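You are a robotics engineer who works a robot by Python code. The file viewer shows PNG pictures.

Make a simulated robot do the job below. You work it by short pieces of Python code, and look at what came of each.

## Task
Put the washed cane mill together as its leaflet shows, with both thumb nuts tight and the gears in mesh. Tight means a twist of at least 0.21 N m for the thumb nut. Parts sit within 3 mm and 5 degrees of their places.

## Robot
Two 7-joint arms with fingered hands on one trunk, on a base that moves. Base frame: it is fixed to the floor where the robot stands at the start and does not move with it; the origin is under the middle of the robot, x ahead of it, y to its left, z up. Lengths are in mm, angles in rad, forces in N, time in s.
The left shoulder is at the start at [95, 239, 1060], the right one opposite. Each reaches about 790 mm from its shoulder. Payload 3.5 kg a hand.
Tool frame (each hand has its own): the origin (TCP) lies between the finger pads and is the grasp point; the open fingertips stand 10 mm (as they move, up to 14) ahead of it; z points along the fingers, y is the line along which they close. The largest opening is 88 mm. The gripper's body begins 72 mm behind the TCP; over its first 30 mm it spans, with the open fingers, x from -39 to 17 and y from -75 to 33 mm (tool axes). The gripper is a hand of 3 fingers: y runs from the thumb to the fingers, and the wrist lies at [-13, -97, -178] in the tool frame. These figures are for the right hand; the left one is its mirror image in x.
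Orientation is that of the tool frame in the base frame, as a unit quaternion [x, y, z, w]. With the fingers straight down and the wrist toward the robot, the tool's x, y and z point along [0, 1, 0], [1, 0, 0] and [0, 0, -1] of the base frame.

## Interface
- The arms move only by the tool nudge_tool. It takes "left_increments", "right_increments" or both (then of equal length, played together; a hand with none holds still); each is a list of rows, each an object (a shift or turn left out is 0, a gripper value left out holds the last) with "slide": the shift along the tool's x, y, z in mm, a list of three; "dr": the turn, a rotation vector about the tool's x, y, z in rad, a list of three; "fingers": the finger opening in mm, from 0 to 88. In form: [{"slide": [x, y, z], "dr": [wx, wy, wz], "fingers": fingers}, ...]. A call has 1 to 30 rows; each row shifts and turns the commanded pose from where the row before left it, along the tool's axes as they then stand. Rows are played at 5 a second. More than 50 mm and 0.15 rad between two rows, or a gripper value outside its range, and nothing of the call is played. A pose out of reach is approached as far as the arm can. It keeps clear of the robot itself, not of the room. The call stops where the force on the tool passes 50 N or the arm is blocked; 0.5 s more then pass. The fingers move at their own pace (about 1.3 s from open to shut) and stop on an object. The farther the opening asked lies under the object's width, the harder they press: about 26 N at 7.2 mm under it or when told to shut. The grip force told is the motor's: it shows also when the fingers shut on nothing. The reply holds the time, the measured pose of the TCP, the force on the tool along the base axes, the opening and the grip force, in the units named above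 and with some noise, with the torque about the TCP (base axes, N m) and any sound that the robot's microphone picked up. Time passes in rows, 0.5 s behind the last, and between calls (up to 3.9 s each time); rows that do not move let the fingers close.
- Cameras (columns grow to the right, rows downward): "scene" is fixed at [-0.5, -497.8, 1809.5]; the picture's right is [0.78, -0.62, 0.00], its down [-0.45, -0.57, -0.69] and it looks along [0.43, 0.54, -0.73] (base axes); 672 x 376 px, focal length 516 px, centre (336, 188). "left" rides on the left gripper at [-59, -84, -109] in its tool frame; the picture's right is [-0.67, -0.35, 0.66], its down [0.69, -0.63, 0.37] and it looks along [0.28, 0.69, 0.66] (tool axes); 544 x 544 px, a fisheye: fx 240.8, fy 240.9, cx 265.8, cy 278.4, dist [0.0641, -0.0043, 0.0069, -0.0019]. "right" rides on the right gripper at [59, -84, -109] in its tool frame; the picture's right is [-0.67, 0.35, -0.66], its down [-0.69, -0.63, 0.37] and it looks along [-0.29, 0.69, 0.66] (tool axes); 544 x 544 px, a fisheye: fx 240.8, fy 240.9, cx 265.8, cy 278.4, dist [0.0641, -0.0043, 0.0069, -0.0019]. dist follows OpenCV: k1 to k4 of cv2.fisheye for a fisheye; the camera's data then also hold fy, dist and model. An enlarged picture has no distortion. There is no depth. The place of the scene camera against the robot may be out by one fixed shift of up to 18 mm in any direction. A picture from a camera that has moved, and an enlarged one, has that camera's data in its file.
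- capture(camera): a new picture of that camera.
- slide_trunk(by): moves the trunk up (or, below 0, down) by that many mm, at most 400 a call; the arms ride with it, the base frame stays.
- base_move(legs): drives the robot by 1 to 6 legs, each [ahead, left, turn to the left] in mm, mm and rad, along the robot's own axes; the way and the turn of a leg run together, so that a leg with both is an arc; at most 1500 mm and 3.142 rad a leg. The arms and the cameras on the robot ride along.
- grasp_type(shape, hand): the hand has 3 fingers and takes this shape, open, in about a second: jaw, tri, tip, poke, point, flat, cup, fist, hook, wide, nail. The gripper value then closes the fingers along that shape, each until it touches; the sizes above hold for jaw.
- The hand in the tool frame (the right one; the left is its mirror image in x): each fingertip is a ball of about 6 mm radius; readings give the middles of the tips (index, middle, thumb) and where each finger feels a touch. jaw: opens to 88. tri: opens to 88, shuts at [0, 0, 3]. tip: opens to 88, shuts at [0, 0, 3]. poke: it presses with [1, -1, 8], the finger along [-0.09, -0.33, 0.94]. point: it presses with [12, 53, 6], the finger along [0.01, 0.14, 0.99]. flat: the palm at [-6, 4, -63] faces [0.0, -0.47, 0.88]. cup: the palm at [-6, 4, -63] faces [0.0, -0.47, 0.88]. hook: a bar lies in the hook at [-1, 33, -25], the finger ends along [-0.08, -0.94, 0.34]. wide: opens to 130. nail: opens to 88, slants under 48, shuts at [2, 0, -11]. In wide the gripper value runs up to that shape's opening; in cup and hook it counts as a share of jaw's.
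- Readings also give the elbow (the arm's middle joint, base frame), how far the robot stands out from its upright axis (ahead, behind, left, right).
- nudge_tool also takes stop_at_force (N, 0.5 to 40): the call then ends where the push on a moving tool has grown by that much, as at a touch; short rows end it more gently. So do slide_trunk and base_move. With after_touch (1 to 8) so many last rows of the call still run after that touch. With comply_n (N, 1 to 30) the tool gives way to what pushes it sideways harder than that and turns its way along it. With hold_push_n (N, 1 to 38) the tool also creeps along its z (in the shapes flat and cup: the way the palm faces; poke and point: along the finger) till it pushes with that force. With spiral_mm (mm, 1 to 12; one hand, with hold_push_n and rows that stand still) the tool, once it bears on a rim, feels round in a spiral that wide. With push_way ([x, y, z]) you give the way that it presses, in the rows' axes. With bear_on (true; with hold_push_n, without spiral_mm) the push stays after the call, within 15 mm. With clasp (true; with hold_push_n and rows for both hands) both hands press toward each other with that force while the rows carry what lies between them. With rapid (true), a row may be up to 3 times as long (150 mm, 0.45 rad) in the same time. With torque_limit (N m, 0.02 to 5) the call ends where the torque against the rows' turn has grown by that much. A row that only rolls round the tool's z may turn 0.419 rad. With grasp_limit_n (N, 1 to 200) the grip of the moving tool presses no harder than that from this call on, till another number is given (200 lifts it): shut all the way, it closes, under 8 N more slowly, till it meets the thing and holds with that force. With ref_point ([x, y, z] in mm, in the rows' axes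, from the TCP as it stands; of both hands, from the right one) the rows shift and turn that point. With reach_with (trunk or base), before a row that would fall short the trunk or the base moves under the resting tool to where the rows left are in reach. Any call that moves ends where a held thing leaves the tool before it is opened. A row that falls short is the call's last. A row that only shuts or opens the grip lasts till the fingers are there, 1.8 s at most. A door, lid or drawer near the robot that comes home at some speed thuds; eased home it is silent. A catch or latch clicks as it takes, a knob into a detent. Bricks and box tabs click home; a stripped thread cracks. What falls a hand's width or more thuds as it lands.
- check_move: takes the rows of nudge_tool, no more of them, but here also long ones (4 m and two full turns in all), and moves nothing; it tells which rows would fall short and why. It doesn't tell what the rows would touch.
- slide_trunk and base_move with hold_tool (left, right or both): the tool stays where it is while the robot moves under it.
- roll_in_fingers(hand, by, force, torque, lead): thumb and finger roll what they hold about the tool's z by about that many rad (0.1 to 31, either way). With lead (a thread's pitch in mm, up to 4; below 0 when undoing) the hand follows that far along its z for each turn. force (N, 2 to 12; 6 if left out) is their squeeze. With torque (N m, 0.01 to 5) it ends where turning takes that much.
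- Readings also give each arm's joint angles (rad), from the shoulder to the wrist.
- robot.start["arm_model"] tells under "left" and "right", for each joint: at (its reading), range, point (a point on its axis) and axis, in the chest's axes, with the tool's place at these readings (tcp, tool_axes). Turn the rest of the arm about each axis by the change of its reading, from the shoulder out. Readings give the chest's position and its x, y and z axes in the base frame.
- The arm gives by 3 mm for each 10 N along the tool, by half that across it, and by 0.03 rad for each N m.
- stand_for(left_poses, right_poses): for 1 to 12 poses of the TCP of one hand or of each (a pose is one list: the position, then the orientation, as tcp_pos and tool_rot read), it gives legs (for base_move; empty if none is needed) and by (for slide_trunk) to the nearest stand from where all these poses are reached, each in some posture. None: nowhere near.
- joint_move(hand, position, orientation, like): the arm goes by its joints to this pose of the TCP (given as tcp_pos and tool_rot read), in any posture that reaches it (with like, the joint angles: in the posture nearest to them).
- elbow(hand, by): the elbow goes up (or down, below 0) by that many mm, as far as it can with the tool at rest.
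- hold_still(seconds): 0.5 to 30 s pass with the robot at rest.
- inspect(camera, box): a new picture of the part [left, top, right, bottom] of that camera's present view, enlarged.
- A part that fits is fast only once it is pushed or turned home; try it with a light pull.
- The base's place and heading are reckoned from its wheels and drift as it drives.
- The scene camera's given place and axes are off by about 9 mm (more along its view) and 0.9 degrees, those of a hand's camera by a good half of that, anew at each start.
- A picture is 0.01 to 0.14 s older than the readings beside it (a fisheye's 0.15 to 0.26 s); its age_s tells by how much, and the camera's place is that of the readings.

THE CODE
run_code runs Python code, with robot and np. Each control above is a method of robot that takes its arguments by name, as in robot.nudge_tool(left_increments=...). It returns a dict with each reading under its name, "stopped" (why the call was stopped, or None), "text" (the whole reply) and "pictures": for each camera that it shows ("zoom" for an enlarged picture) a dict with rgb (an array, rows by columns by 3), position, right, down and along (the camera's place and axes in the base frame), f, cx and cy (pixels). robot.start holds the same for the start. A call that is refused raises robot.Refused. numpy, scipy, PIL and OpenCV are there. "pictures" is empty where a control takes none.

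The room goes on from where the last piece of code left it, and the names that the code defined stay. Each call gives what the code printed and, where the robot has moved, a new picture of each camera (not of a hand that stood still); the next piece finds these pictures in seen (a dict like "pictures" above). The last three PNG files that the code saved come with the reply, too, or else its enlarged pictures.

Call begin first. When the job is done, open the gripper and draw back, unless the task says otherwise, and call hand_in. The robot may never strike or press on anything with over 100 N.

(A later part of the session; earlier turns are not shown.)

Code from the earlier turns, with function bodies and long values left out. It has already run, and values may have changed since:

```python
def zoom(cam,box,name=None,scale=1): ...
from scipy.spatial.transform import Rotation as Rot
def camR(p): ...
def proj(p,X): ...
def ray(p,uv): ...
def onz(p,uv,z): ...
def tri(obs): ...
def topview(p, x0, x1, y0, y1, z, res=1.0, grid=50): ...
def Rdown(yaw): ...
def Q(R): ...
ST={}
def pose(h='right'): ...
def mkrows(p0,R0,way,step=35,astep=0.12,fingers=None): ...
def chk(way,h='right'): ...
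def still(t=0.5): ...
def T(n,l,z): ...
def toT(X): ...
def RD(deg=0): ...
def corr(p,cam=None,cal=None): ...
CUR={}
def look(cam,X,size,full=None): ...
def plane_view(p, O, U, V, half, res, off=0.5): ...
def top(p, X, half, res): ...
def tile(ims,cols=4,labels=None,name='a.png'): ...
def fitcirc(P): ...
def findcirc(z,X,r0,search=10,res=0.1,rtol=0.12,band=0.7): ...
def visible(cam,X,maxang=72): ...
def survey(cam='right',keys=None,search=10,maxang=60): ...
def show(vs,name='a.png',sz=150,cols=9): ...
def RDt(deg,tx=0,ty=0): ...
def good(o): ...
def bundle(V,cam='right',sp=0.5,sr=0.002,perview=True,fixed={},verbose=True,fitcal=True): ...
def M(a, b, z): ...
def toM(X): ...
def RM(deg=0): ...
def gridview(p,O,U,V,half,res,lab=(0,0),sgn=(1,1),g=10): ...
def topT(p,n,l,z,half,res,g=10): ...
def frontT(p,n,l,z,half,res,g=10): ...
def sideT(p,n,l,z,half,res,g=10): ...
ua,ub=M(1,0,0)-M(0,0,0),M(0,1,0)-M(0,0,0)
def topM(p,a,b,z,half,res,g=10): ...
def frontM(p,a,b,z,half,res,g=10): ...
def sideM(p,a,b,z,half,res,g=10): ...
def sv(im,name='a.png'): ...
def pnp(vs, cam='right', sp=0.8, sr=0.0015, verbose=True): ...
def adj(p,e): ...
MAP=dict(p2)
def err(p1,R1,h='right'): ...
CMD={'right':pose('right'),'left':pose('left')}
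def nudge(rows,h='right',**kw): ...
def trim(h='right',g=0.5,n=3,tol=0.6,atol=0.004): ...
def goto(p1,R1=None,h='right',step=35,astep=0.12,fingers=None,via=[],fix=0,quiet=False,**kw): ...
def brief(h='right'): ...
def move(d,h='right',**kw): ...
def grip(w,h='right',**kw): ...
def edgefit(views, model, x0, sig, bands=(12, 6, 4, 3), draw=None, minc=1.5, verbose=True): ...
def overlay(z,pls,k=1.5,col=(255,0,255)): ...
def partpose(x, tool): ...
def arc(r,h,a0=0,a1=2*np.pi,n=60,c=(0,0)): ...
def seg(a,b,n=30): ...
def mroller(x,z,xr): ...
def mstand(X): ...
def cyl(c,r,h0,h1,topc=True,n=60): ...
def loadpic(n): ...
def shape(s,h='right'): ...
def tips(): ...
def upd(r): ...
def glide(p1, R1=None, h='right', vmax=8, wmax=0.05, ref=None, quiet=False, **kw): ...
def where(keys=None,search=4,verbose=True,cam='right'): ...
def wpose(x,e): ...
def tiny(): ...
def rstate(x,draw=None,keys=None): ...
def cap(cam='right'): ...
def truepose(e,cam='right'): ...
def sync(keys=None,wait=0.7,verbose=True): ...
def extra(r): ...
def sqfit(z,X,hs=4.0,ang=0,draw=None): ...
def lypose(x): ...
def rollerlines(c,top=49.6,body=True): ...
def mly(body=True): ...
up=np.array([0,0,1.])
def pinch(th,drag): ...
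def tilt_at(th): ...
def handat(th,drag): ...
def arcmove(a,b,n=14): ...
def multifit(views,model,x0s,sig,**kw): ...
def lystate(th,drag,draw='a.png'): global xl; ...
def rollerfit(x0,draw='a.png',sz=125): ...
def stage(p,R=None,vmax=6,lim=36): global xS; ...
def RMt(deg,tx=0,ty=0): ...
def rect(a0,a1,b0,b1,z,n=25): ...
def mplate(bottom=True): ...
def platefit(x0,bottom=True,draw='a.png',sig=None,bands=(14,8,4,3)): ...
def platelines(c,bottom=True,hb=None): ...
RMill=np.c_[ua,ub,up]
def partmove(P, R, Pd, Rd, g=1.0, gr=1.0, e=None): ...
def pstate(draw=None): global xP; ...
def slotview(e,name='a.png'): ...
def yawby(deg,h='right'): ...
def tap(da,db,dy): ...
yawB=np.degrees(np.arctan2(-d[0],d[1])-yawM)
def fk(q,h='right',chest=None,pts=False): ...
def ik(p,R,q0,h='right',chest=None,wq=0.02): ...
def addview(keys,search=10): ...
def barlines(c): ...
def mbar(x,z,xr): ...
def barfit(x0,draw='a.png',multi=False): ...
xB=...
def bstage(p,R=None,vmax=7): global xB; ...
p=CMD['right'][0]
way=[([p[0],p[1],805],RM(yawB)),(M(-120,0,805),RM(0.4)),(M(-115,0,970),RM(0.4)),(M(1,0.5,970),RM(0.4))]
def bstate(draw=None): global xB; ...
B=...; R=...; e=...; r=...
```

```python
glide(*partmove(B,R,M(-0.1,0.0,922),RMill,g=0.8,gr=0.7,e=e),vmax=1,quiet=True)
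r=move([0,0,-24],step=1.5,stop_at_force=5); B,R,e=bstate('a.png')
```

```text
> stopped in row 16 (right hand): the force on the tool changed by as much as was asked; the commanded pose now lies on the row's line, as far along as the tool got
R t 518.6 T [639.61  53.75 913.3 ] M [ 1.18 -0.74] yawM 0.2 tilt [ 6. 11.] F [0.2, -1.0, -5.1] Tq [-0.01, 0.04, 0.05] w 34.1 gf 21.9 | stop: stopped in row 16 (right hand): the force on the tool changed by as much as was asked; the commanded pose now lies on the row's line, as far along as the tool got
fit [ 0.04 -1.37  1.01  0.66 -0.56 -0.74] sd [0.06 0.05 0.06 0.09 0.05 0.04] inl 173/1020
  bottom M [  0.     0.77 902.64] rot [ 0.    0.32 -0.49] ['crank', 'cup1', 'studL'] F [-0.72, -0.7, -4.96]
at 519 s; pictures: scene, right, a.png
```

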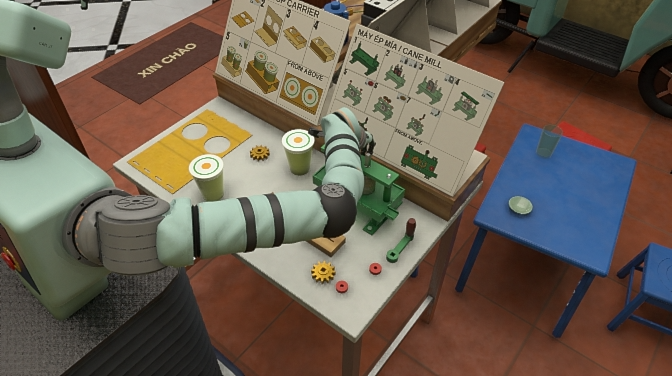

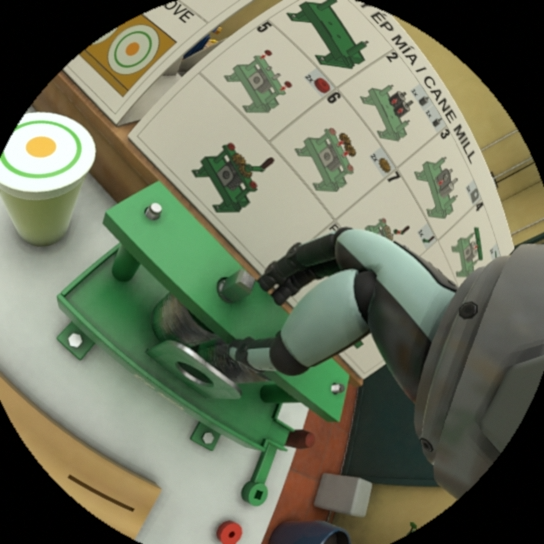

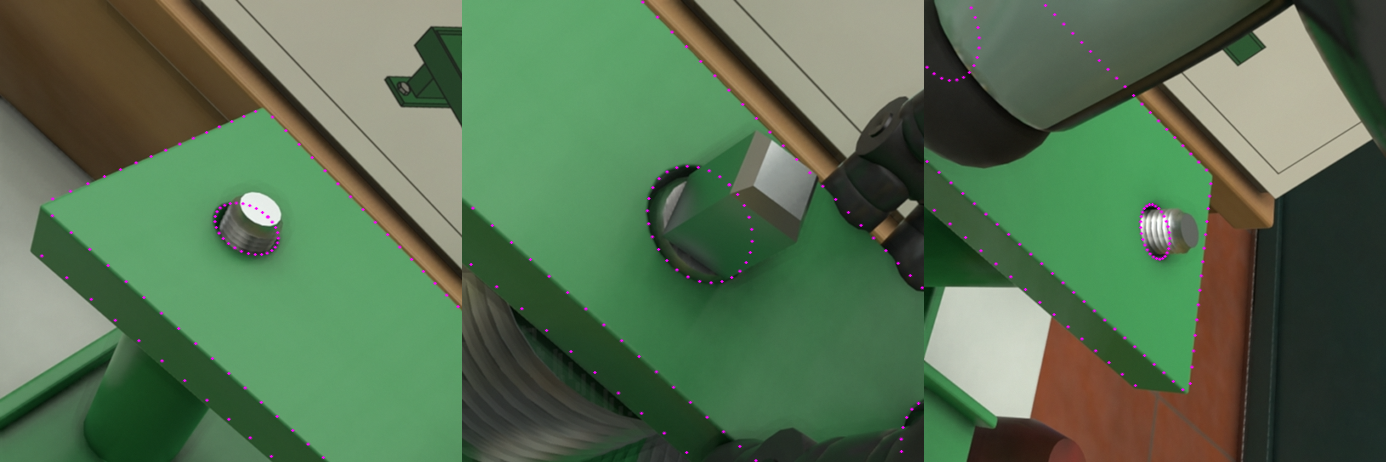

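```python
r=move([0,0,-3],step=0.7,stop_at_force=6); still(0.5); tips()
grip(60); move([0,0,62],step=10,quiet=True)
MAP.pop('rolS'); MAP.pop('rolL'); e=sync()
pt,Rt=truepose(e); x=barfit([*(Rt.T@(M(0,0,911.7)-pt)),0,-0.6,0],None,True); P,R=wpose(x,e); print('bar top',toM(P),np.degrees(Rot.from_matrix(RMill.T@R).as_rotvec()))
goto(M(-130,-60,960),RM(0),via=[(M(-60,-30,985),RM(0))],quiet=True); e=sync()
z1=adj(look('right',M(0,90,908),45),e); z2=adj(look('right',M(0,0,900),130),e)
tile([frontM(z1,0,90,908,(22,20),0.08,5),frontM(z2,-22,0,900,(50,33),0.13,10)],2)
```

```text
> stopped in row 5 (right hand): the force on the tool changed by as much as was asked; the commanded pose now lies on the row's line, as far along as the tool got
R t 521.0 T [639.37  54.01 913.3 ] M [ 0.94 -0.47] yawM 0.2 tilt [ 6. 11.] F [1.0, -0.1, -4.3] Tq [-0.04, 0.02, 0.01] w 34.1 gf 21.7 | stop: stopped in row 5 (right hand): the force on the tool changed by as much as was asked; the commanded pose now lies on the row's line, as far along as the tool got
   tips [[6.9, 25.0, 2.3], [-7.5, 24.9, 3.4], [-0.1, -25.1, 2.4]] touch [[6.8, 21.4, 2.9], [-7.1, 22.2, 2.2], [0.5, -22.4, 2.3]] mean [0.24, -0.44, -4.43]
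R t 522.7 T [639.63  55.6  913.  ] M [1.24 1.1 ] yawM 0.0 tilt [ 3. 10.] F [0.4, 0.1, 0.3] Tq [-0.01, -0.01, 0.01] w 62.0 gf 0.0 | stop: None
  sync n=6 T [639.82  56.37 976.56] true-cmd [0.45 2.35 1.26] [-0.1   1.1   0.26]
fit [-1.6  -1.92 63.69  1.33 -0.55 -0.62] sd [0.06 0.05 0.1  0.12 0.08 0.04] inl 156/1020
bar top [ -0.02   0.84 912.85] [-0.03  0.92 -0.44]
  sync n=7 T [508.75 -10.44 959.88] true-cmd [-1.08 -1.92 -0.12] [4.29 1.22 3.1 ]
at 527 s; pictures: scene, right, a.png
```

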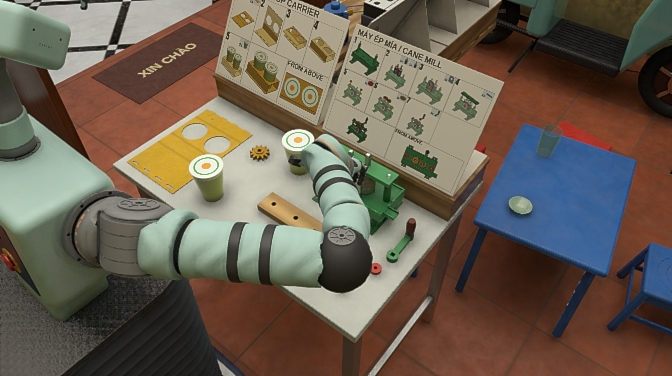

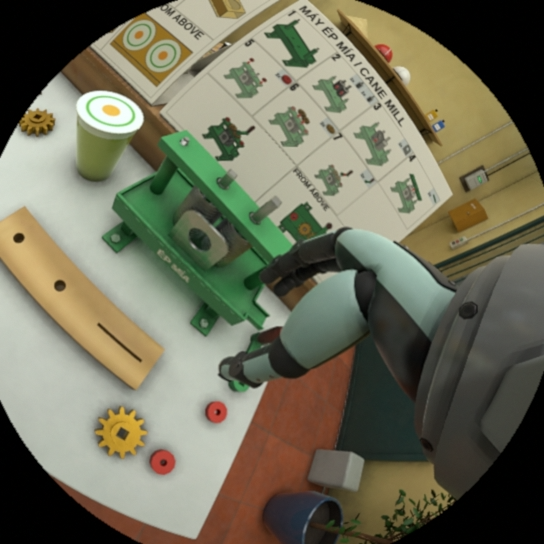

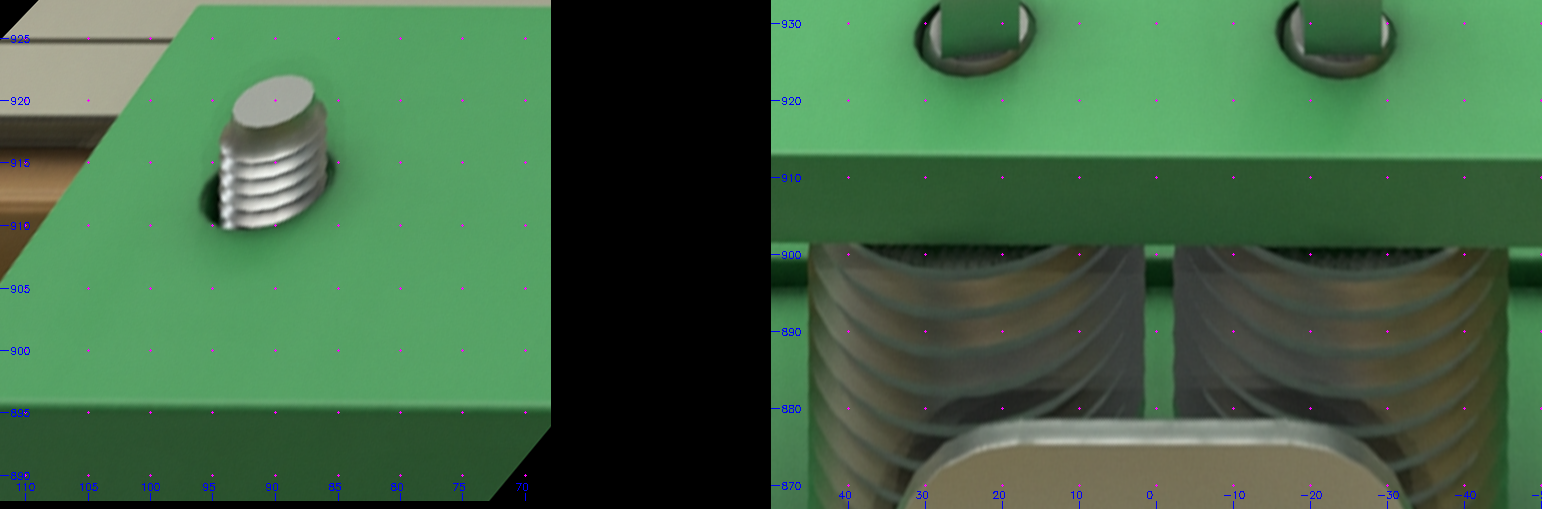

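```python
shape('tip')
NU={'R':14.5,'h':12.0}
def nutlines(c,R=None,h=None):
    R=R or NU['R']; h=h or NU['h']; o=[]
    V=[np.array([R*np.cos(t),R*np.sin(t),0]) for t in np.radians(15+30*np.arange(13))]; vis=[]
    for i in range(12):
        a,b=V[i],V[i+1]; o.append(seg(a+(b-a)*.12,b-(b-a)*.12,8)); n=(a+b)/2
        vis.append((c[:2]-n[:2])@n[:2]>0)
        if vis[-1]: o.append(seg(a+(b-a)*.12-[0,0,h],b-(b-a)*.12-[0,0,h],8))
    for i in range(12):
        if vis[i]!=vis[i-1]: o.append(seg(V[i]-[0,0,1],V[i]-[0,0,h-1],10))
    return o
def mnutW(x,z,xr):
    def ps(x): return T(*x[:3]),RMill@Rot.from_rotvec([0,0,np.radians(x[3])]).as_matrix()
    P,R=ps(x); Pr,Rr=ps(xr); c=Rr.T@(z['position']-Pr)
    return [P+p@R.T for p in nutlines(c,x[4],x[5])]
NB=MAP['nutB'].copy()
zs=[adj(look('right',NB-[0,0,5],42),e)]
goto(NB+[0,0,45],RM(0),via=[(NB+[0,0,150],RM(0))],fingers=42,quiet=True); e=sync()
zs.append(adj(look('right',NB-[0,0,5],42),e))
xn=multifit(zs,mnutW,[[*toT(NB),a,14.5,12] for a in(-12,-6,0,6,12)],[1,1,1,8,1,1],bands=(10,6,3))
tile([overlay(z,mnutW(xn,z,xn),1) for z in zs],2)
```

```text
sync n=2 T [ 489.32 -117.75  818.59] true-cmd [ 0.93 -0.46  1.04] [-2.97  2.15 -2.38]
fit [ 487.9  -117.06  773.23    2.67   14.97    9.91] sd [0.03 0.03 0.07 0.28 0.01 0.06] inl 264/320
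at 531 s; pictures: scene, right, a.png
```

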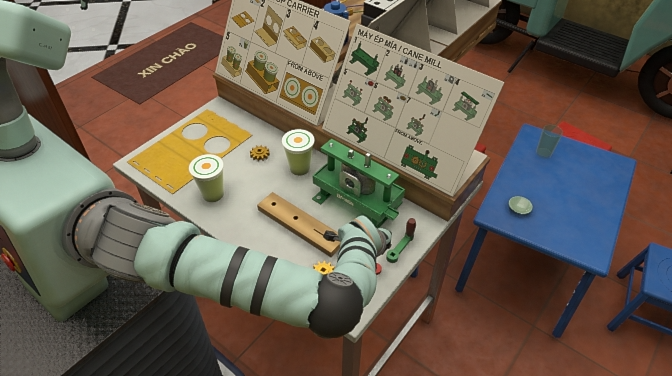

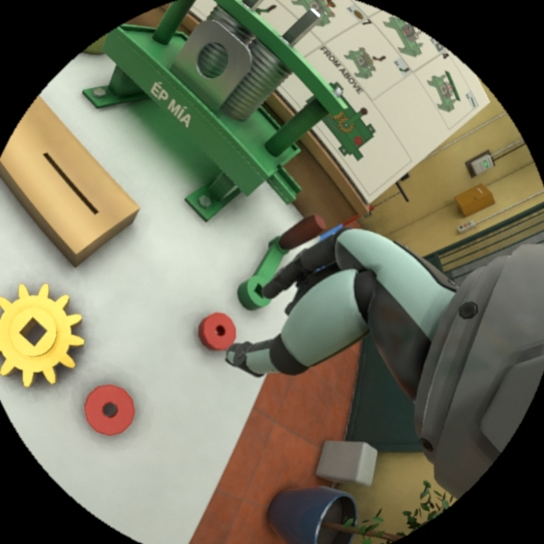

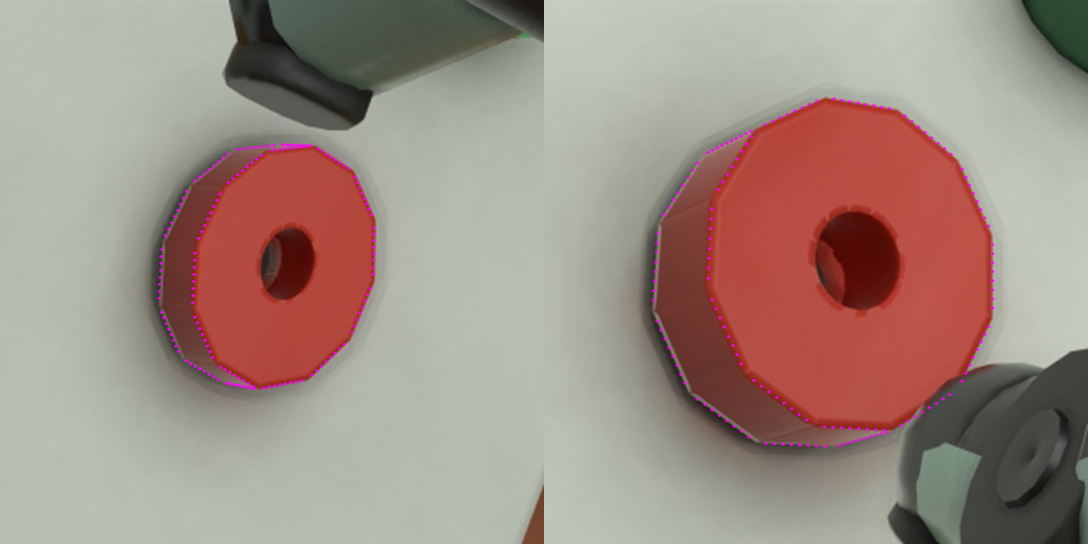

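```python
NU={'R':14.95,'h':10.2}
def mnut(x,z,xr):
    P,R=partpose(x,z['tool']); Pr,Rr=partpose(xr,z['tool']); c=Rr.T@(z['position']-Pr)
    return [P+p@R.T for p in nutlines(c)+[arc(4.4,0,n=24)]]
def nutfit(x0,draw='a.png',multi=True):
    cap(); P,R=partpose(x0,CUR['right']['tool']); z=look('right',P-4*R[:,2],44); x0=np.array(x0,float)
    st=[x0]+([x0+[0,b,0,a,0,c] for a in(-5,0,5) for c in(-10,0,10) for b in (-1,1)] if multi else [])
    x=multifit([z],mnut,st,[3,3,2,6,6,10],bands=(18,10,5,3),minc=1.0)
    if draw: sv(overlay(z,mnut(x,z,x),1.1),draw)
    return x
def picknut(X,yw):
    gp=X.copy(); gp[2]=771.2; R=RM(yw)
    goto(gp+[0,0,8],R,step=10,fingers=42,quiet=True); sync()
    goto(gp,R,step=2,quiet=True,stop_at_force=3); e=sync(); pt,Rt=truepose(e); d=Rt.T@(X-pt); print('nut in tool',d)
    if abs(d[0])>0.9 or abs(d[2]+1.4)>1: move(Rt@np.array([d[0],0,d[2]+1.4])*0.8,quiet=True,stop_at_force=3)
    grip(33); grip(0,grasp_limit_n=6); still(0.6); grip(0,grasp_limit_n=10); still(0.6); tips()
    glide(CMD['right'][0]+[0,0,20],vmax=4); still(0.7); tips()
    return nutfit([0,1,-1.4,0,0,0])
MAP.pop('nutB'); xN=picknut(NB,2.7)
```

```text
sync n=2 T [ 487.32 -116.77  777.74] true-cmd [-1.07  0.52 -1.46] [ 1.18 -1.26 -1.06]
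  sync n=1 T [ 489.53 -116.18  772.17] true-cmd [1.15 1.11 0.97] [ 0.97 -3.69 -0.64]
nut in tool [-1.03 -1.22 -0.38]
R t 537.3 T [ 488.97 -117.66  770.6 ] M [-153.38 -168.63] yawM 2.5 tilt [ 4. -1.] F [-1.0, 0.7, -0.2] Tq [0.02, 0.02, 0.03] w 32.7 gf 0.1 | stop: None
R t 538.2 T [ 489.07 -117.68  770.4 ] M [-153.28 -168.65] yawM 2.5 tilt [ 4. -1.] F [0.4, -0.4, 0.6] Tq [-0.02, 0.0, -0.03] w 24.5 gf 6.2 | stop: None
R t 539.3 T [ 489.   -117.56  770.5 ] M [-153.35 -168.53] yawM 2.5 tilt [ 4. -1.] F [0.8, -0.2, -0.7] Tq [0.01, 0.01, 0.05] w 22.4 gf 10.3 | stop: None
   tips [[0.0, 16.7, 4.4], [-6.9, -1.5, -49.4], [0.2, -18.0, 2.3]] touch [[0.7, 12.8, 2.6], None, [0.1, -13.7, 2.2]] mean [-0.01, 0.0, -0.11]
R t 541.8 T [ 490.14 -116.59  792.3 ] M [-152.19 -167.59] yawM 2.5 tilt [ 4. -1.] F [0.2, -0.6, -0.5] Tq [0.01, 0.01, -0.01] w 22.5 gf 10.4 | stop: None
   tips [[0.0, 16.7, 4.4], [-6.9, -1.5, -49.4], [0.2, -18.0, 2.3]] touch [[1.1, 12.9, 2.5], None, [0.1, -14.3, 1.7]] mean [-0.18, -0.17, -0.39]
fit [ 0.32 -0.64 -1.39  1.22 -1.19  2.64] sd [0.07 0.12 0.15 0.22 0.23 0.49] inl 104/180
at 543 s; pictures: scene, right, a.png
```

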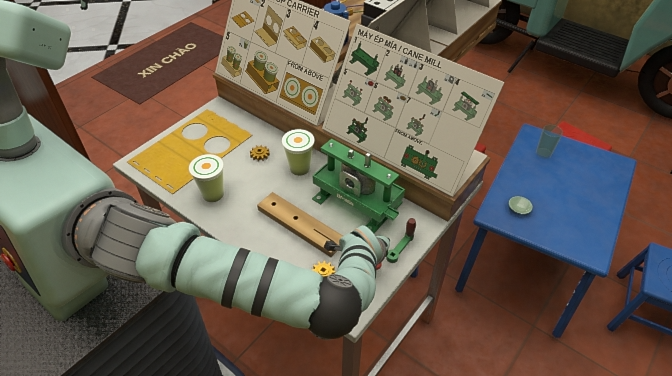

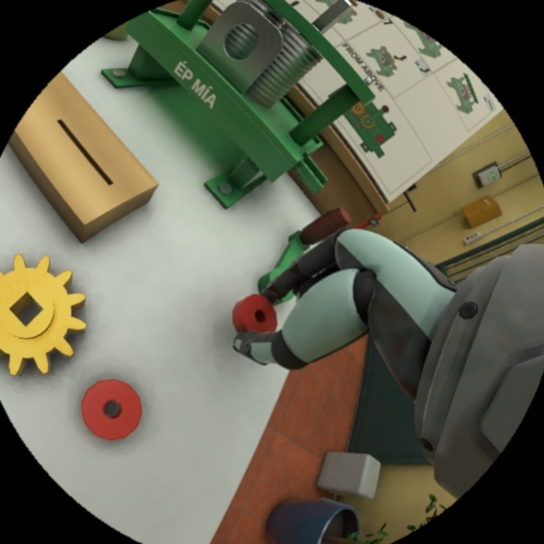

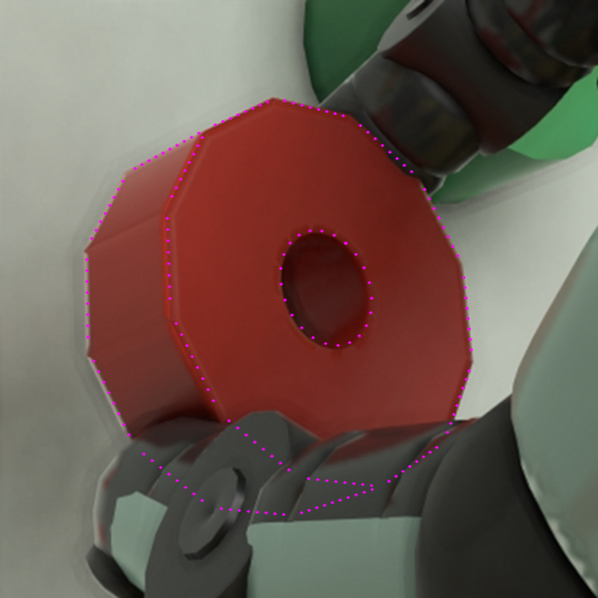

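```python
def nstate(draw=None,multi=False):
    global xN
    still(0.7); xN=nutfit(xN,draw,multi); e,v=where(verbose=False); P,R=wpose(xN,e); B=P-12*R[:,2]
    print('  bottom M',toM(B),'axis',(RMill.T@R[:,2])[:2]*57.3,[k for k,o in v.items() if good(o)],'F',ST['right_mean force'])
    return B,R,e
def upright(R): # same heading, axis vertical
    a=np.cross(R[:,2],up); return Rot.from_rotvec(a).as_matrix()@R
def placenut(S,yw=20):
    p=CMD['right'][0]
    way=[([p[0],p[1],965],RM(yw)),(S+[0,0,45],RM(yw)),(S+[0,0,20],RM(yw))]
    r=chk(way+[(S+[0,0,5],RM(yw-120))]); 
    goto(*way[-1],via=way[:-1],step=20,quiet=True); sync()
    B,R,e=nstate()
    glide(*partmove(B,R,S+[0,0,2],upright(R),gr=0.7,e=e),vmax=2,quiet=True); B,R,e=nstate()
    for i in range(4):
        if np.linalg.norm((B-S)[:2])<0.7: break
        glide(*partmove(B,R,S+[0,0,1.5],R,g=0.7,e=e),vmax=1,quiet=True); B,R,e=nstate()
    r=move([0,0,-9],step=0.8,stop_at_force=3); return nstate('a.png')
SR=MAP['studR'].copy(); SLs=MAP['studL'].copy()
B,R,e=placenut(SR)
```

```text
every row is in reach
right fingertips at the last pose, as now bent (base frame): [[633.0, 90.0, 919.0], [625.0, 109.0, 972.0], [631.0, 125.0, 921.0]]
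  sync n=3 T [640.52 -35.52 938.46] true-cmd [ 0.03  0.21 -1.35] [-4.63  3.05  2.44]
fit [ 0.69 -0.86 -1.05 -0.94 -0.96  3.68] sd [0.07 0.12 0.16 0.22 0.2  0.4 ] inl 107/180
  bottom M [ -0.99 -89.91 927.75] axis [-0.98  0.78] ['crank', 'cup1', 'studL'] F [0.0, 0.0, -0.35]
fit [ 0.82 -1.18 -1.46 -1.13 -0.98  4.06] sd [0.06 0.11 0.15 0.2  0.21 0.42] inl 108/180
  bottom M [ -0.59 -88.82 922.74] axis [-0.44 -0.11] ['crank', 'cup1', 'studL'] F [0.09, -0.03, -0.53]
fit [ 0.82 -1.15 -1.45 -0.89 -1.27  3.9 ] sd [0.06 0.1  0.13 0.19 0.17 0.41] inl 103/180
  bottom M [  0.15 -90.28 922.15] axis [-0.31  0.22] ['crank', 'cup1', 'studL'] F [-0.02, -0.17, -0.33]
   > stopped in row 7 (right hand): the force on the tool changed by as much as was asked; the commanded pose now lies on the row's line, as far along as the tool got
R t 553.7 T [642.   -37.58 928.3 ] M [  1.45 -92.11] yawM 20.1 tilt [-19.   8.] F [2.0, 0.8, -0.9] Tq [0.0, -0.05, -0.03] w 20.8 gf 10.1 | stop: stopped in row 7 (right hand): the force on the tool changed by as much as was asked; the commanded pose now lies on the row's line, as far along as the tool got
fit [ 0.42 -1.06 -1.22 -2.1  -2.13  5.24] sd [0.05 0.09 0.12 0.2  0.16 0.35] inl 113/180
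  bottom M [  0.9  -90.38 917.9 ] axis [-1.77  0.61] ['crank', 'cup1', 'studL'] F [1.29, 0.96, -1.1]
at 554 s; pictures: scene, right, a.png
```

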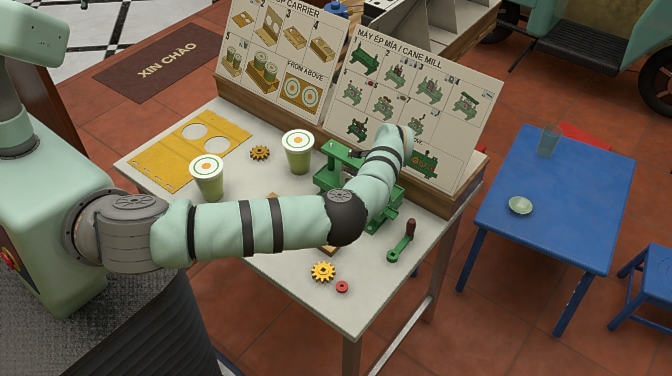

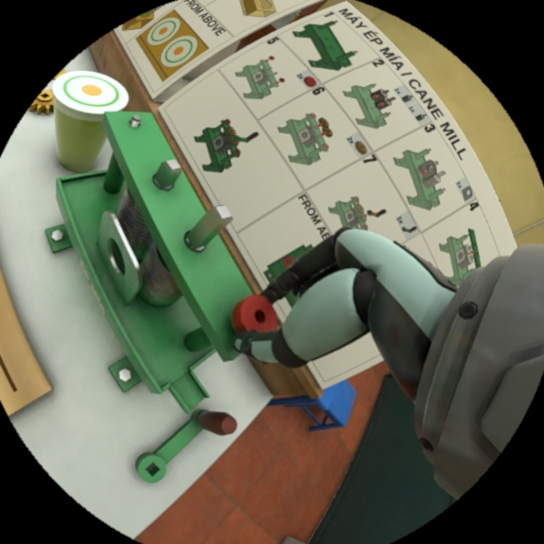

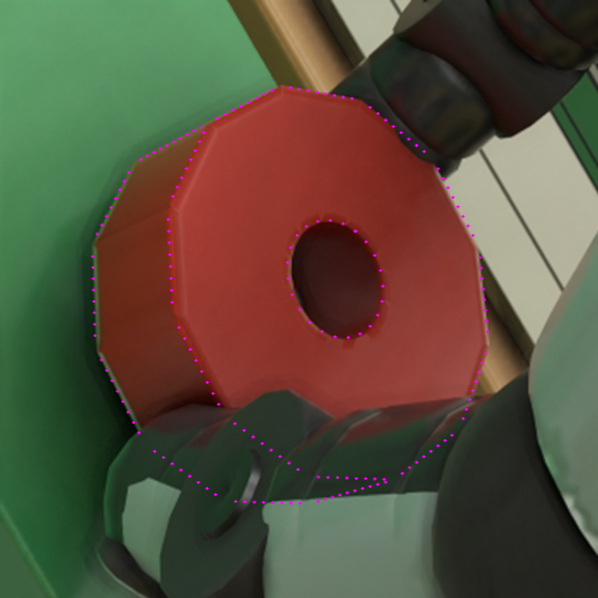

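```python
CMD['right']=truepose(e)
def turn_about(C,deg,dz=0,n=None,**kw):
    p0,R0=CMD['right']; n=n or int(np.ceil(abs(deg)/7)); way=[]
    for t in np.arange(1,n+1)/n:
        D=Rot.from_rotvec([0,0,np.radians(deg*t)]).as_matrix(); way.append((C+D@(p0-C)+[0,0,dz*t],D@R0))
    r=nudge(mkrows(p0,R0,way,49,0.149),**kw); brief(); return r
move([0.4,0.3,-1.0],quiet=True); still(0.5); tips()
turn_about(SR,-100,-0.35,torque_limit=0.12)
B,R,e=nstate('a.png',True); tips()
```

```text
tips [[0.0, 16.7, 4.4], [-6.9, -1.5, -49.4], [0.6, -18.2, 3.1]] touch [[0.3, 14.3, 3.5], None, [0.2, -14.5, 2.8]] mean [-0.48, 0.94, 0.4]
R t 558.9 T [640.38 -37.93 926.9 ] M [ -0.17 -92.42] yawM -80.0 tilt [14. 11.] F [0.3, 2.5, 0.8] Tq [0.05, 0.0, 0.03] w 21.8 gf 10.1 | stop: None
fit [ 1.57 -2.82 -1.99 -0.47 -0.84  7.6 ] sd [0.05 0.09 0.12 0.19 0.14 0.35] inl 134/188
  bottom M [  0.06 -90.61 917.99] axis [-0.11  0.17] ['gear1', 'nutA'] F [0.93, 2.45, 0.75]
   tips [[1.5, 14.6, 3.1], [-6.9, -1.5, -49.4], [0.5, -19.5, 3.4]] touch [[0.3, 11.8, 3.1], None, [0.3, -16.5, 2.9]] mean [0.93, 2.45, 0.75]
at 560 s; pictures: scene, right, a.png
```

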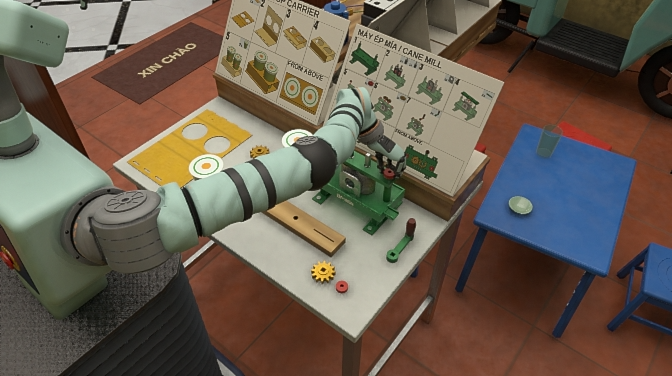

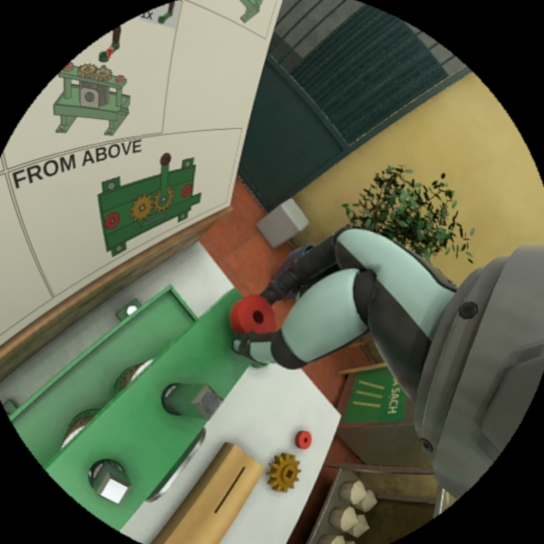

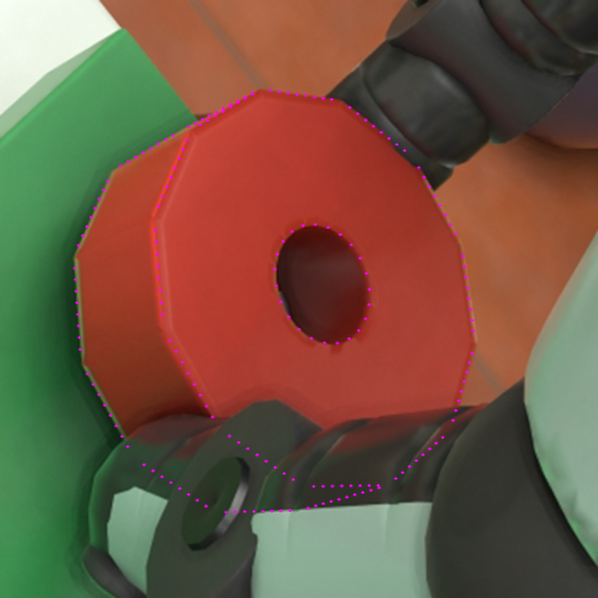

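```python
CMD['right']=truepose(e); grip(38)
def centre_on(S,ztop,yw=0,dz=-1.5,n=3):
    tg=np.array([S[0],S[1],ztop+dz])
    goto(tg,RM(yw),step=5,astep=0.12,quiet=True)
    for i in range(n):
        still(0.7); e,v=where(verbose=False); pt,Rt=truepose(e); d=tg-pt; rv=Rot.from_matrix(RM(yw)@Rt.T).as_rotvec()
        print('  centre err',toT(d),rv*1000)
        if np.linalg.norm(d)<0.9 and np.linalg.norm(rv[:2])<0.008: break
        goto(CMD['right'][0]+0.7*d,Rot.from_rotvec(0.7*rv).as_matrix()@CMD['right'][1],quiet=True)
    CMD['right']=(pt,Rt); return e
e=centre_on(SR,929.9)
xN=[0,0,-1.5,0,0,0]; B,R,e=nstate(None,True)
r=upd(robot.roll_in_fingers(hand='right',by=6.28,force=6,torque=0.1,lead=1.25)); extra(r); brief(); CMD['right']=pose('right')
B,R,e=nstate('a.png',True)
```

```text
R t 560.9 T [640.67 -38.92 928.1 ] M [  0.09 -93.41] yawM -79.9 tilt [12. 11.] F [0.3, -0.1, -1.0] Tq [0.0, -0.03, 0.02] w 38.0 gf 0.1 | stop: None
  centre err [-0.54  0.56 -0.15] [0.47 3.01 5.11]
fit [  0.71  -0.85  -2.08  -0.51  -0.88 -12.05] sd [0.05 0.09 0.11 0.15 0.15 0.35] inl 133/188
  bottom M [ -0.18 -90.24 918.69] axis [-0.66  0.95] ['crank', 'studL'] F [0.05, 0.04, 0.18]
   > fingers rolled: 6.283
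   > strokes: 10
R t 587.8 T [640.32 -35.04 927.4 ] M [ -0.16 -89.53] yawM -0.2 tilt [ 4. -1.] F [-1.1, 0.7, -0.5] Tq [0.01, 0.01, -0.03] w 27.7 gf 0.1 | stop: None
fit [ 0.05 -0.01 -1.08 -0.4  -1.08 -7.54] sd [0.06 0.09 0.12 0.17 0.15 0.37] inl 142/180
  bottom M [  0.32 -90.33 916.5 ] axis [-0.53  1.19] ['crank', 'studL'] F [0.14, 0.2, 0.42]
at 589 s; pictures: scene, right, a.png
```

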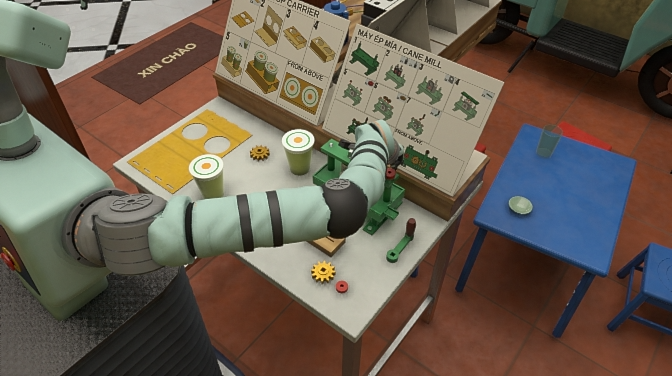

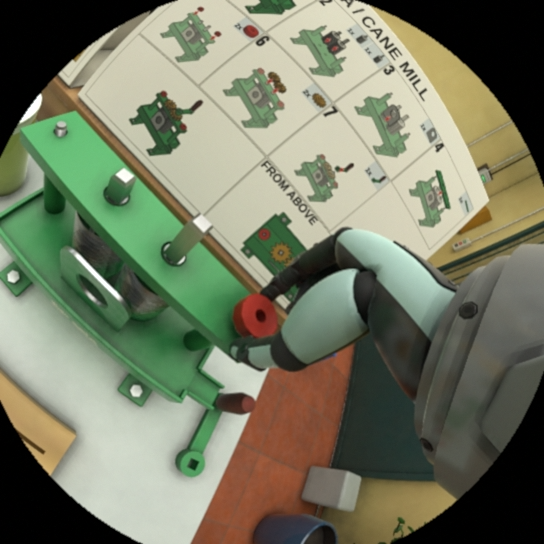

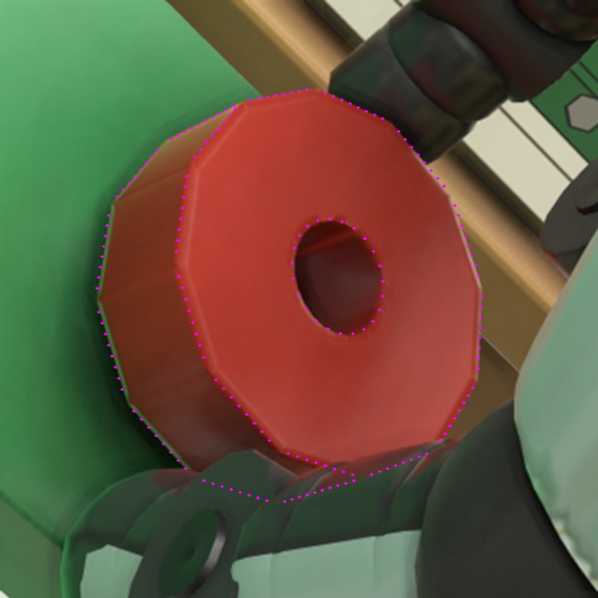

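```python
def roll(by,**kw):
    r=upd(robot.roll_in_fingers(hand='right',by=by,**kw)); extra(r); brief(); CMD['right']=pose('right'); return r
r=roll(16,force=6,torque=0.1,lead=1.25)
B,R,e=nstate('a.png',True); print(toM(truepose(e)[0]))
```

```text
> fingers rolled: 13.456
   > strokes: 20
   > stopped: the twist at the wrist rose to the torque asked for
R t 644.5 T [644.21 -34.19 925.2 ] M [  3.74 -88.77] yawM -41.4 tilt [-3.  1.] F [0.2, -0.8, -0.4] Tq [-0.02, 0.0, 0.02] w 31.7 gf 0.1 | stop: the twist at the wrist rose to the torque asked for
fit [ -4.07   3.12   5.63  -3.65   2.98 -17.52] sd [0.1  0.14 0.2  0.24 0.25 0.58] inl 77/188
  bottom M [  4.54 -93.86 908.63] axis [-4.61 -0.  ] ['crank'] F [0.24, -0.17, -0.21]
[  3.93 -88.76 926.24]
at 645 s; pictures: scene, right, a.png
```

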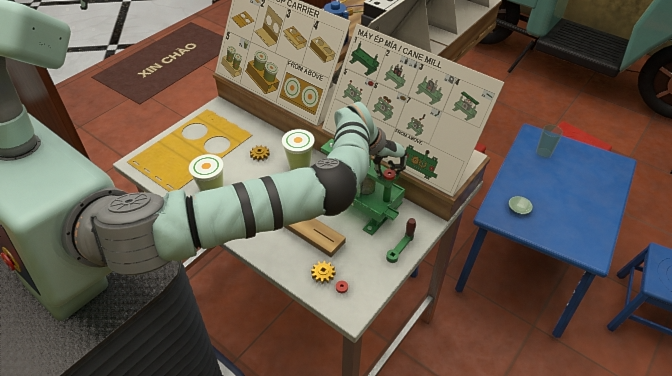

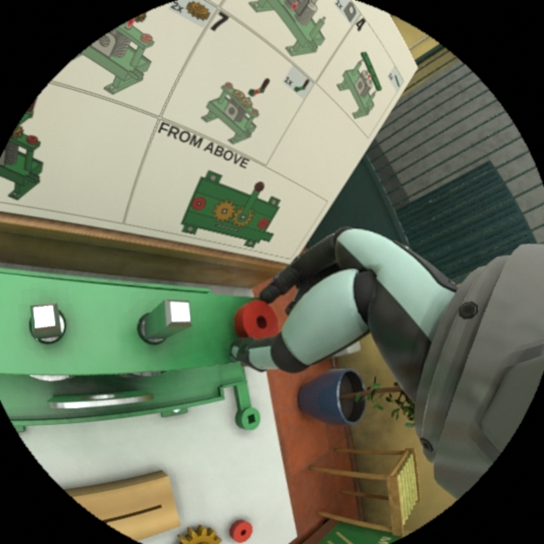

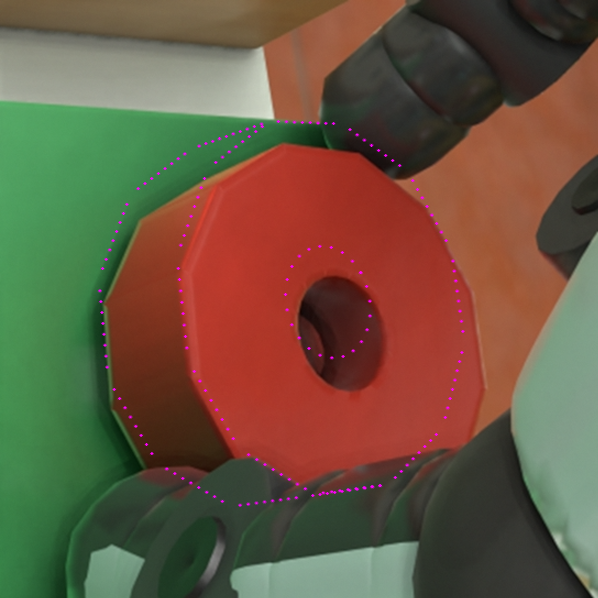

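```python
CMD['right']=truepose(e); grip(40)
e=centre_on(SR,924.3,yw=15,dz=-0.8)
def nutW(S,e,draw='a.png',a0=None,zt=924.3):
    z=adj(look('right',[S[0],S[1],zt-4],44),e); t=toT(S)
    m=lambda x,z,xr: mnutW([*x,14.95,10.2],z,[*xr,14.95,10.2])
    x=multifit([z],m,[[t[0],t[1],zt+d,a] for a in ((-12,-6,0,6,12) if a0 is None else (a0-4,a0,a0+4)) for d in (0,1.5)],[0.3,0.3,2,8],bands=(14,8,4,3),minc=1.0)
    if draw: sv(overlay(z,m(x,z,x),1.1),draw)
    return x
xn=nutW(SR,e)
```

```text
R t 645.8 T [644.19 -34.29 925.2 ] M [  3.72 -88.86] yawM -41.5 tilt [-3.  1.] F [-0.7, 0.3, 0.5] Tq [-0.02, 0.02, -0.01] w 38.0 gf 0.0 | stop: None
  centre err [ 0.28 -0.97  1.06] [-3.3   6.71  2.91]
  centre err [ 0.04 -0.09  0.79] [3.5  0.71 2.93]
fit [639.95 -35.7  926.19  -3.9 ] sd [0.07 0.03 0.08 0.34] inl 134/164
at 651 s; pictures: scene, right, a.png
```

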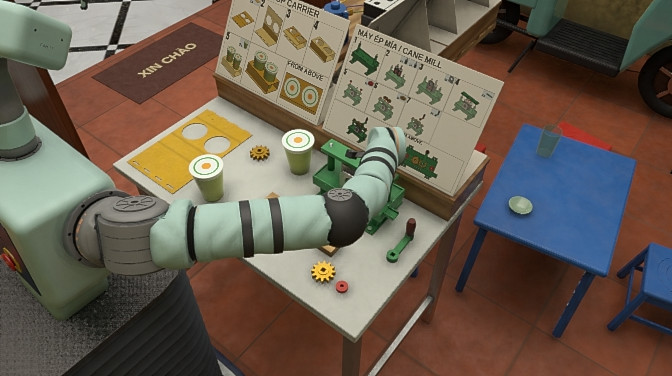

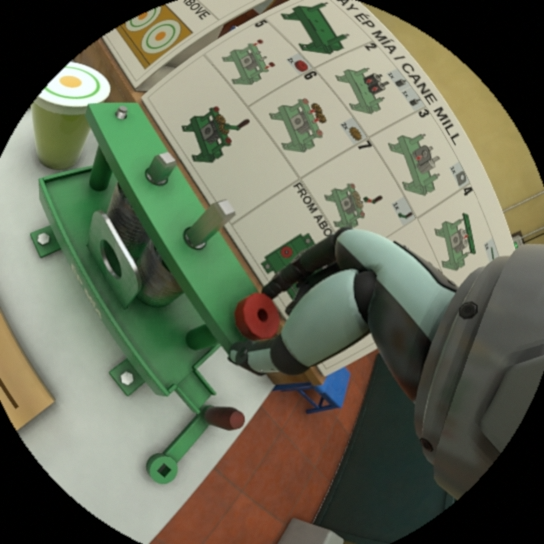

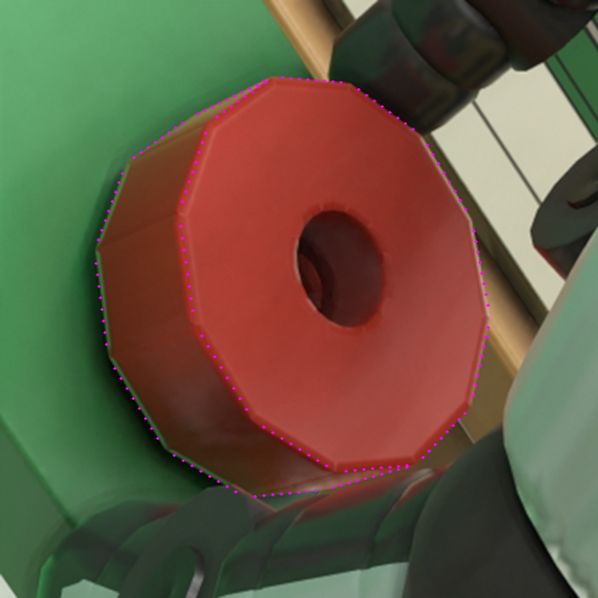

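```python
def torq(n=6):
    Ts=[];Fs=[]
    for i in range(n): still(0.5); Ts.append(ST['right_torque']); Fs.append(ST['right_mean force'])
    return np.mean(Ts,0),np.mean(Fs,0),np.std(np.array(Ts)[:,2])/np.sqrt(n)
e=centre_on(SR,925.5,yw=26,dz=-1.2)
T0,F0,sd=torq(8); print('zero',T0.round(3),F0,round(sd,3))
grip(33); grip(0,grasp_limit_n=8); grip(0,grasp_limit_n=18); still(0.5); tips()
for i in range(5):
    turn_about(SR,-8,n=3); t,f,sd=torq(3); print('   Tz %.3f'%t[2],f); 
    if abs(t[2])>0.15: break
tips(); e,v=where(verbose=False); xn=nutW(SR,e,zt=925)
```

```text
centre err [ 0.7  -1.08 -1.22] [-6.36 -4.11 -1.47]
  centre err [1.03 0.38 0.42] [-0.83  1.99 -1.36]
  centre err [-0.83  0.2   0.83] [-0.98  1.77 -1.2 ]
zero [ 0.01 -0.01  0.  ] [-0.15 -0.04  0.07] 0.004
R t 660.0 T [641.05 -37.67 923.9 ] M [  0.51 -92.18] yawM 26.1 tilt [ 2. -1.] F [0.6, -0.5, -1.0] Tq [0.05, -0.01, 0.02] w 33.6 gf 0.1 | stop: None
R t 661.3 T [640.95 -37.24 924.9 ] M [  0.41 -91.74] yawM 26.0 tilt [-6. -8.] F [2.3, 1.7, -0.7] Tq [0.0, -0.04, 0.0] w 25.4 gf 7.9 | stop: None
R t 662.0 T [641.6  -37.08 925.6 ] M [  1.07 -91.6 ] yawM 26.0 tilt [-6. -8.] F [3.5, -0.2, -0.5] Tq [0.02, -0.04, -0.03] w 22.2 gf 17.5 | stop: None
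   tips [[-0.9, 18.1, 3.4], [-6.9, -2.1, -49.3], [0.4, -17.1, 2.3]] touch [[0.6, 16.4, 2.7], None, [1.1, -14.6, 1.8]] mean [3.52, -0.29, -0.12]
R t 663.6 T [641.69 -36.69 925.7 ] M [  1.17 -91.21] yawM 18.1 tilt [-3. -1.] F [1.6, 0.1, 0.4] Tq [0.0, -0.05, 0.01] w 22.3 gf 10.2 | stop: None
   Tz -0.090 [2.6  0.44 0.5 ]
R t 666.2 T [641.52 -30.7  923.9 ] M [  1.14 -85.22] yawM 10.4 tilt [0. 0.] F [-2.5, 9.5, -0.3] Tq [0.01, 0.0, 0.26] w 22.2 gf 17.7 | stop: None
   Tz 0.057 [-3.29  6.65 -0.28]
R t 668.6 T [641.68 -32.69 924.9 ] M [  1.25 -87.21] yawM 2.4 tilt [-6. -1.] F [-6.2, 6.5, 0.9] Tq [-0.01, 0.07, 0.18] w 16.6 gf 17.8 | stop: None
   Tz 0.193 [-5.18  7.8   0.25]
   tips [[1.3, 13.4, 2.8], [-6.9, -2.1, -49.3], [3.0, -15.6, 2.6]] touch [[1.1, 14.2, 4.0], None, [2.1, -13.7, 3.6]] mean [-3.84, 8.73, 0.2]
fit [640.52 -35.77 925.42  16.75] sd [0.12 0.06 0.15 0.57] inl 75/164
at 670 s; pictures: scene, right, a.png
```

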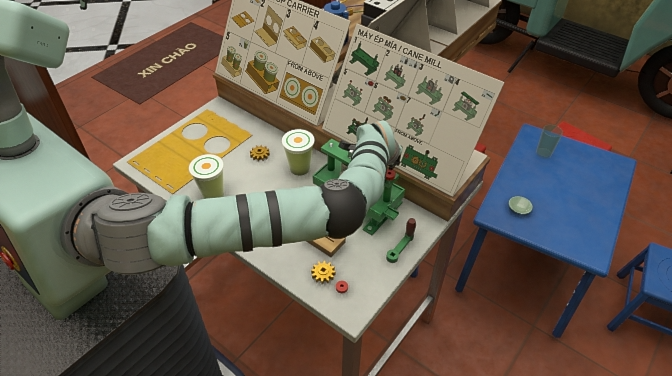

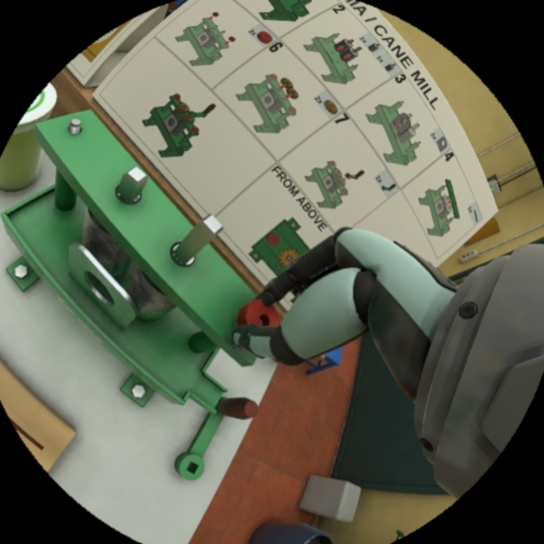

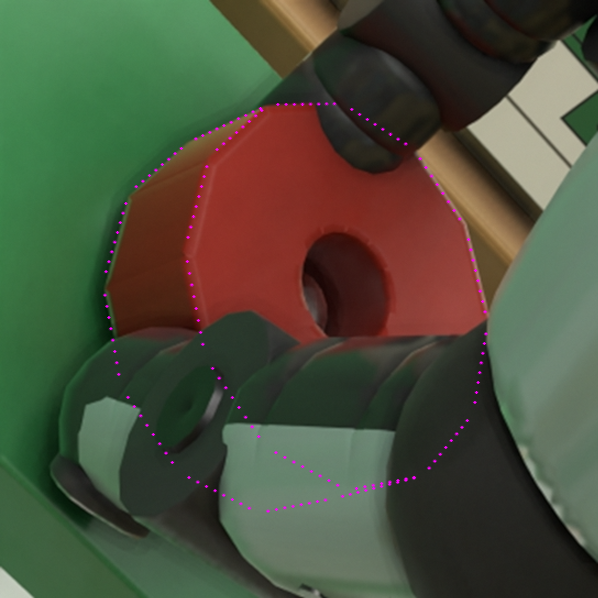

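```python
grip(42); e=sync(); xn=nutW(SR,e,None,zt=925)
goto(M(-40,-90,965),RM(0),via=[(CMD['right'][0]+[0,0,35],CMD['right'][1])],quiet=True); shape('tri')
way=[(M(-125,-130,930),RMt(0,-30,0))]; r=chk(way); assert 'every row' in r['text']
goto(*way[0],fingers=70,quiet=True); e=sync(); print(toM(CUR['right']['position']))
z=adj(look('right',M(0,-90,915),55),e); sv(frontM(z,0,-90,915,(26,20),0.06,5))
```

```text
R t 673.0 T [639.99 -30.66 923.9 ] M [ -0.39 -85.14] yawM 2.9 tilt [-9.  2.] F [0.8, 0.0, 0.7] Tq [0.02, 0.05, -0.04] w 43.3 gf 0.0 | stop: None
  sync n=2 T [639.78 -29.86 924.25] true-cmd [-1.38  6.39  0.79] [ 2.35  9.86 15.18]
fit [640.88 -35.87 924.99  18.73] sd [0.11 0.06 0.13 0.56] inl 109/164
every row is in reach
right fingertips at the last pose, as now bent (base frame): [[562.0, 57.0, 954.0], [563.0, 42.0, 952.0], [479.0, 29.0, 905.0]]
  sync n=1 T [514.17 -82.51 931.58] true-cmd [-2.29 -4.13  1.58] [-10.16  -4.79 -18.66]
[-258.91  -73.57  983.49]
at 678 s; pictures: scene, right, a.png
```

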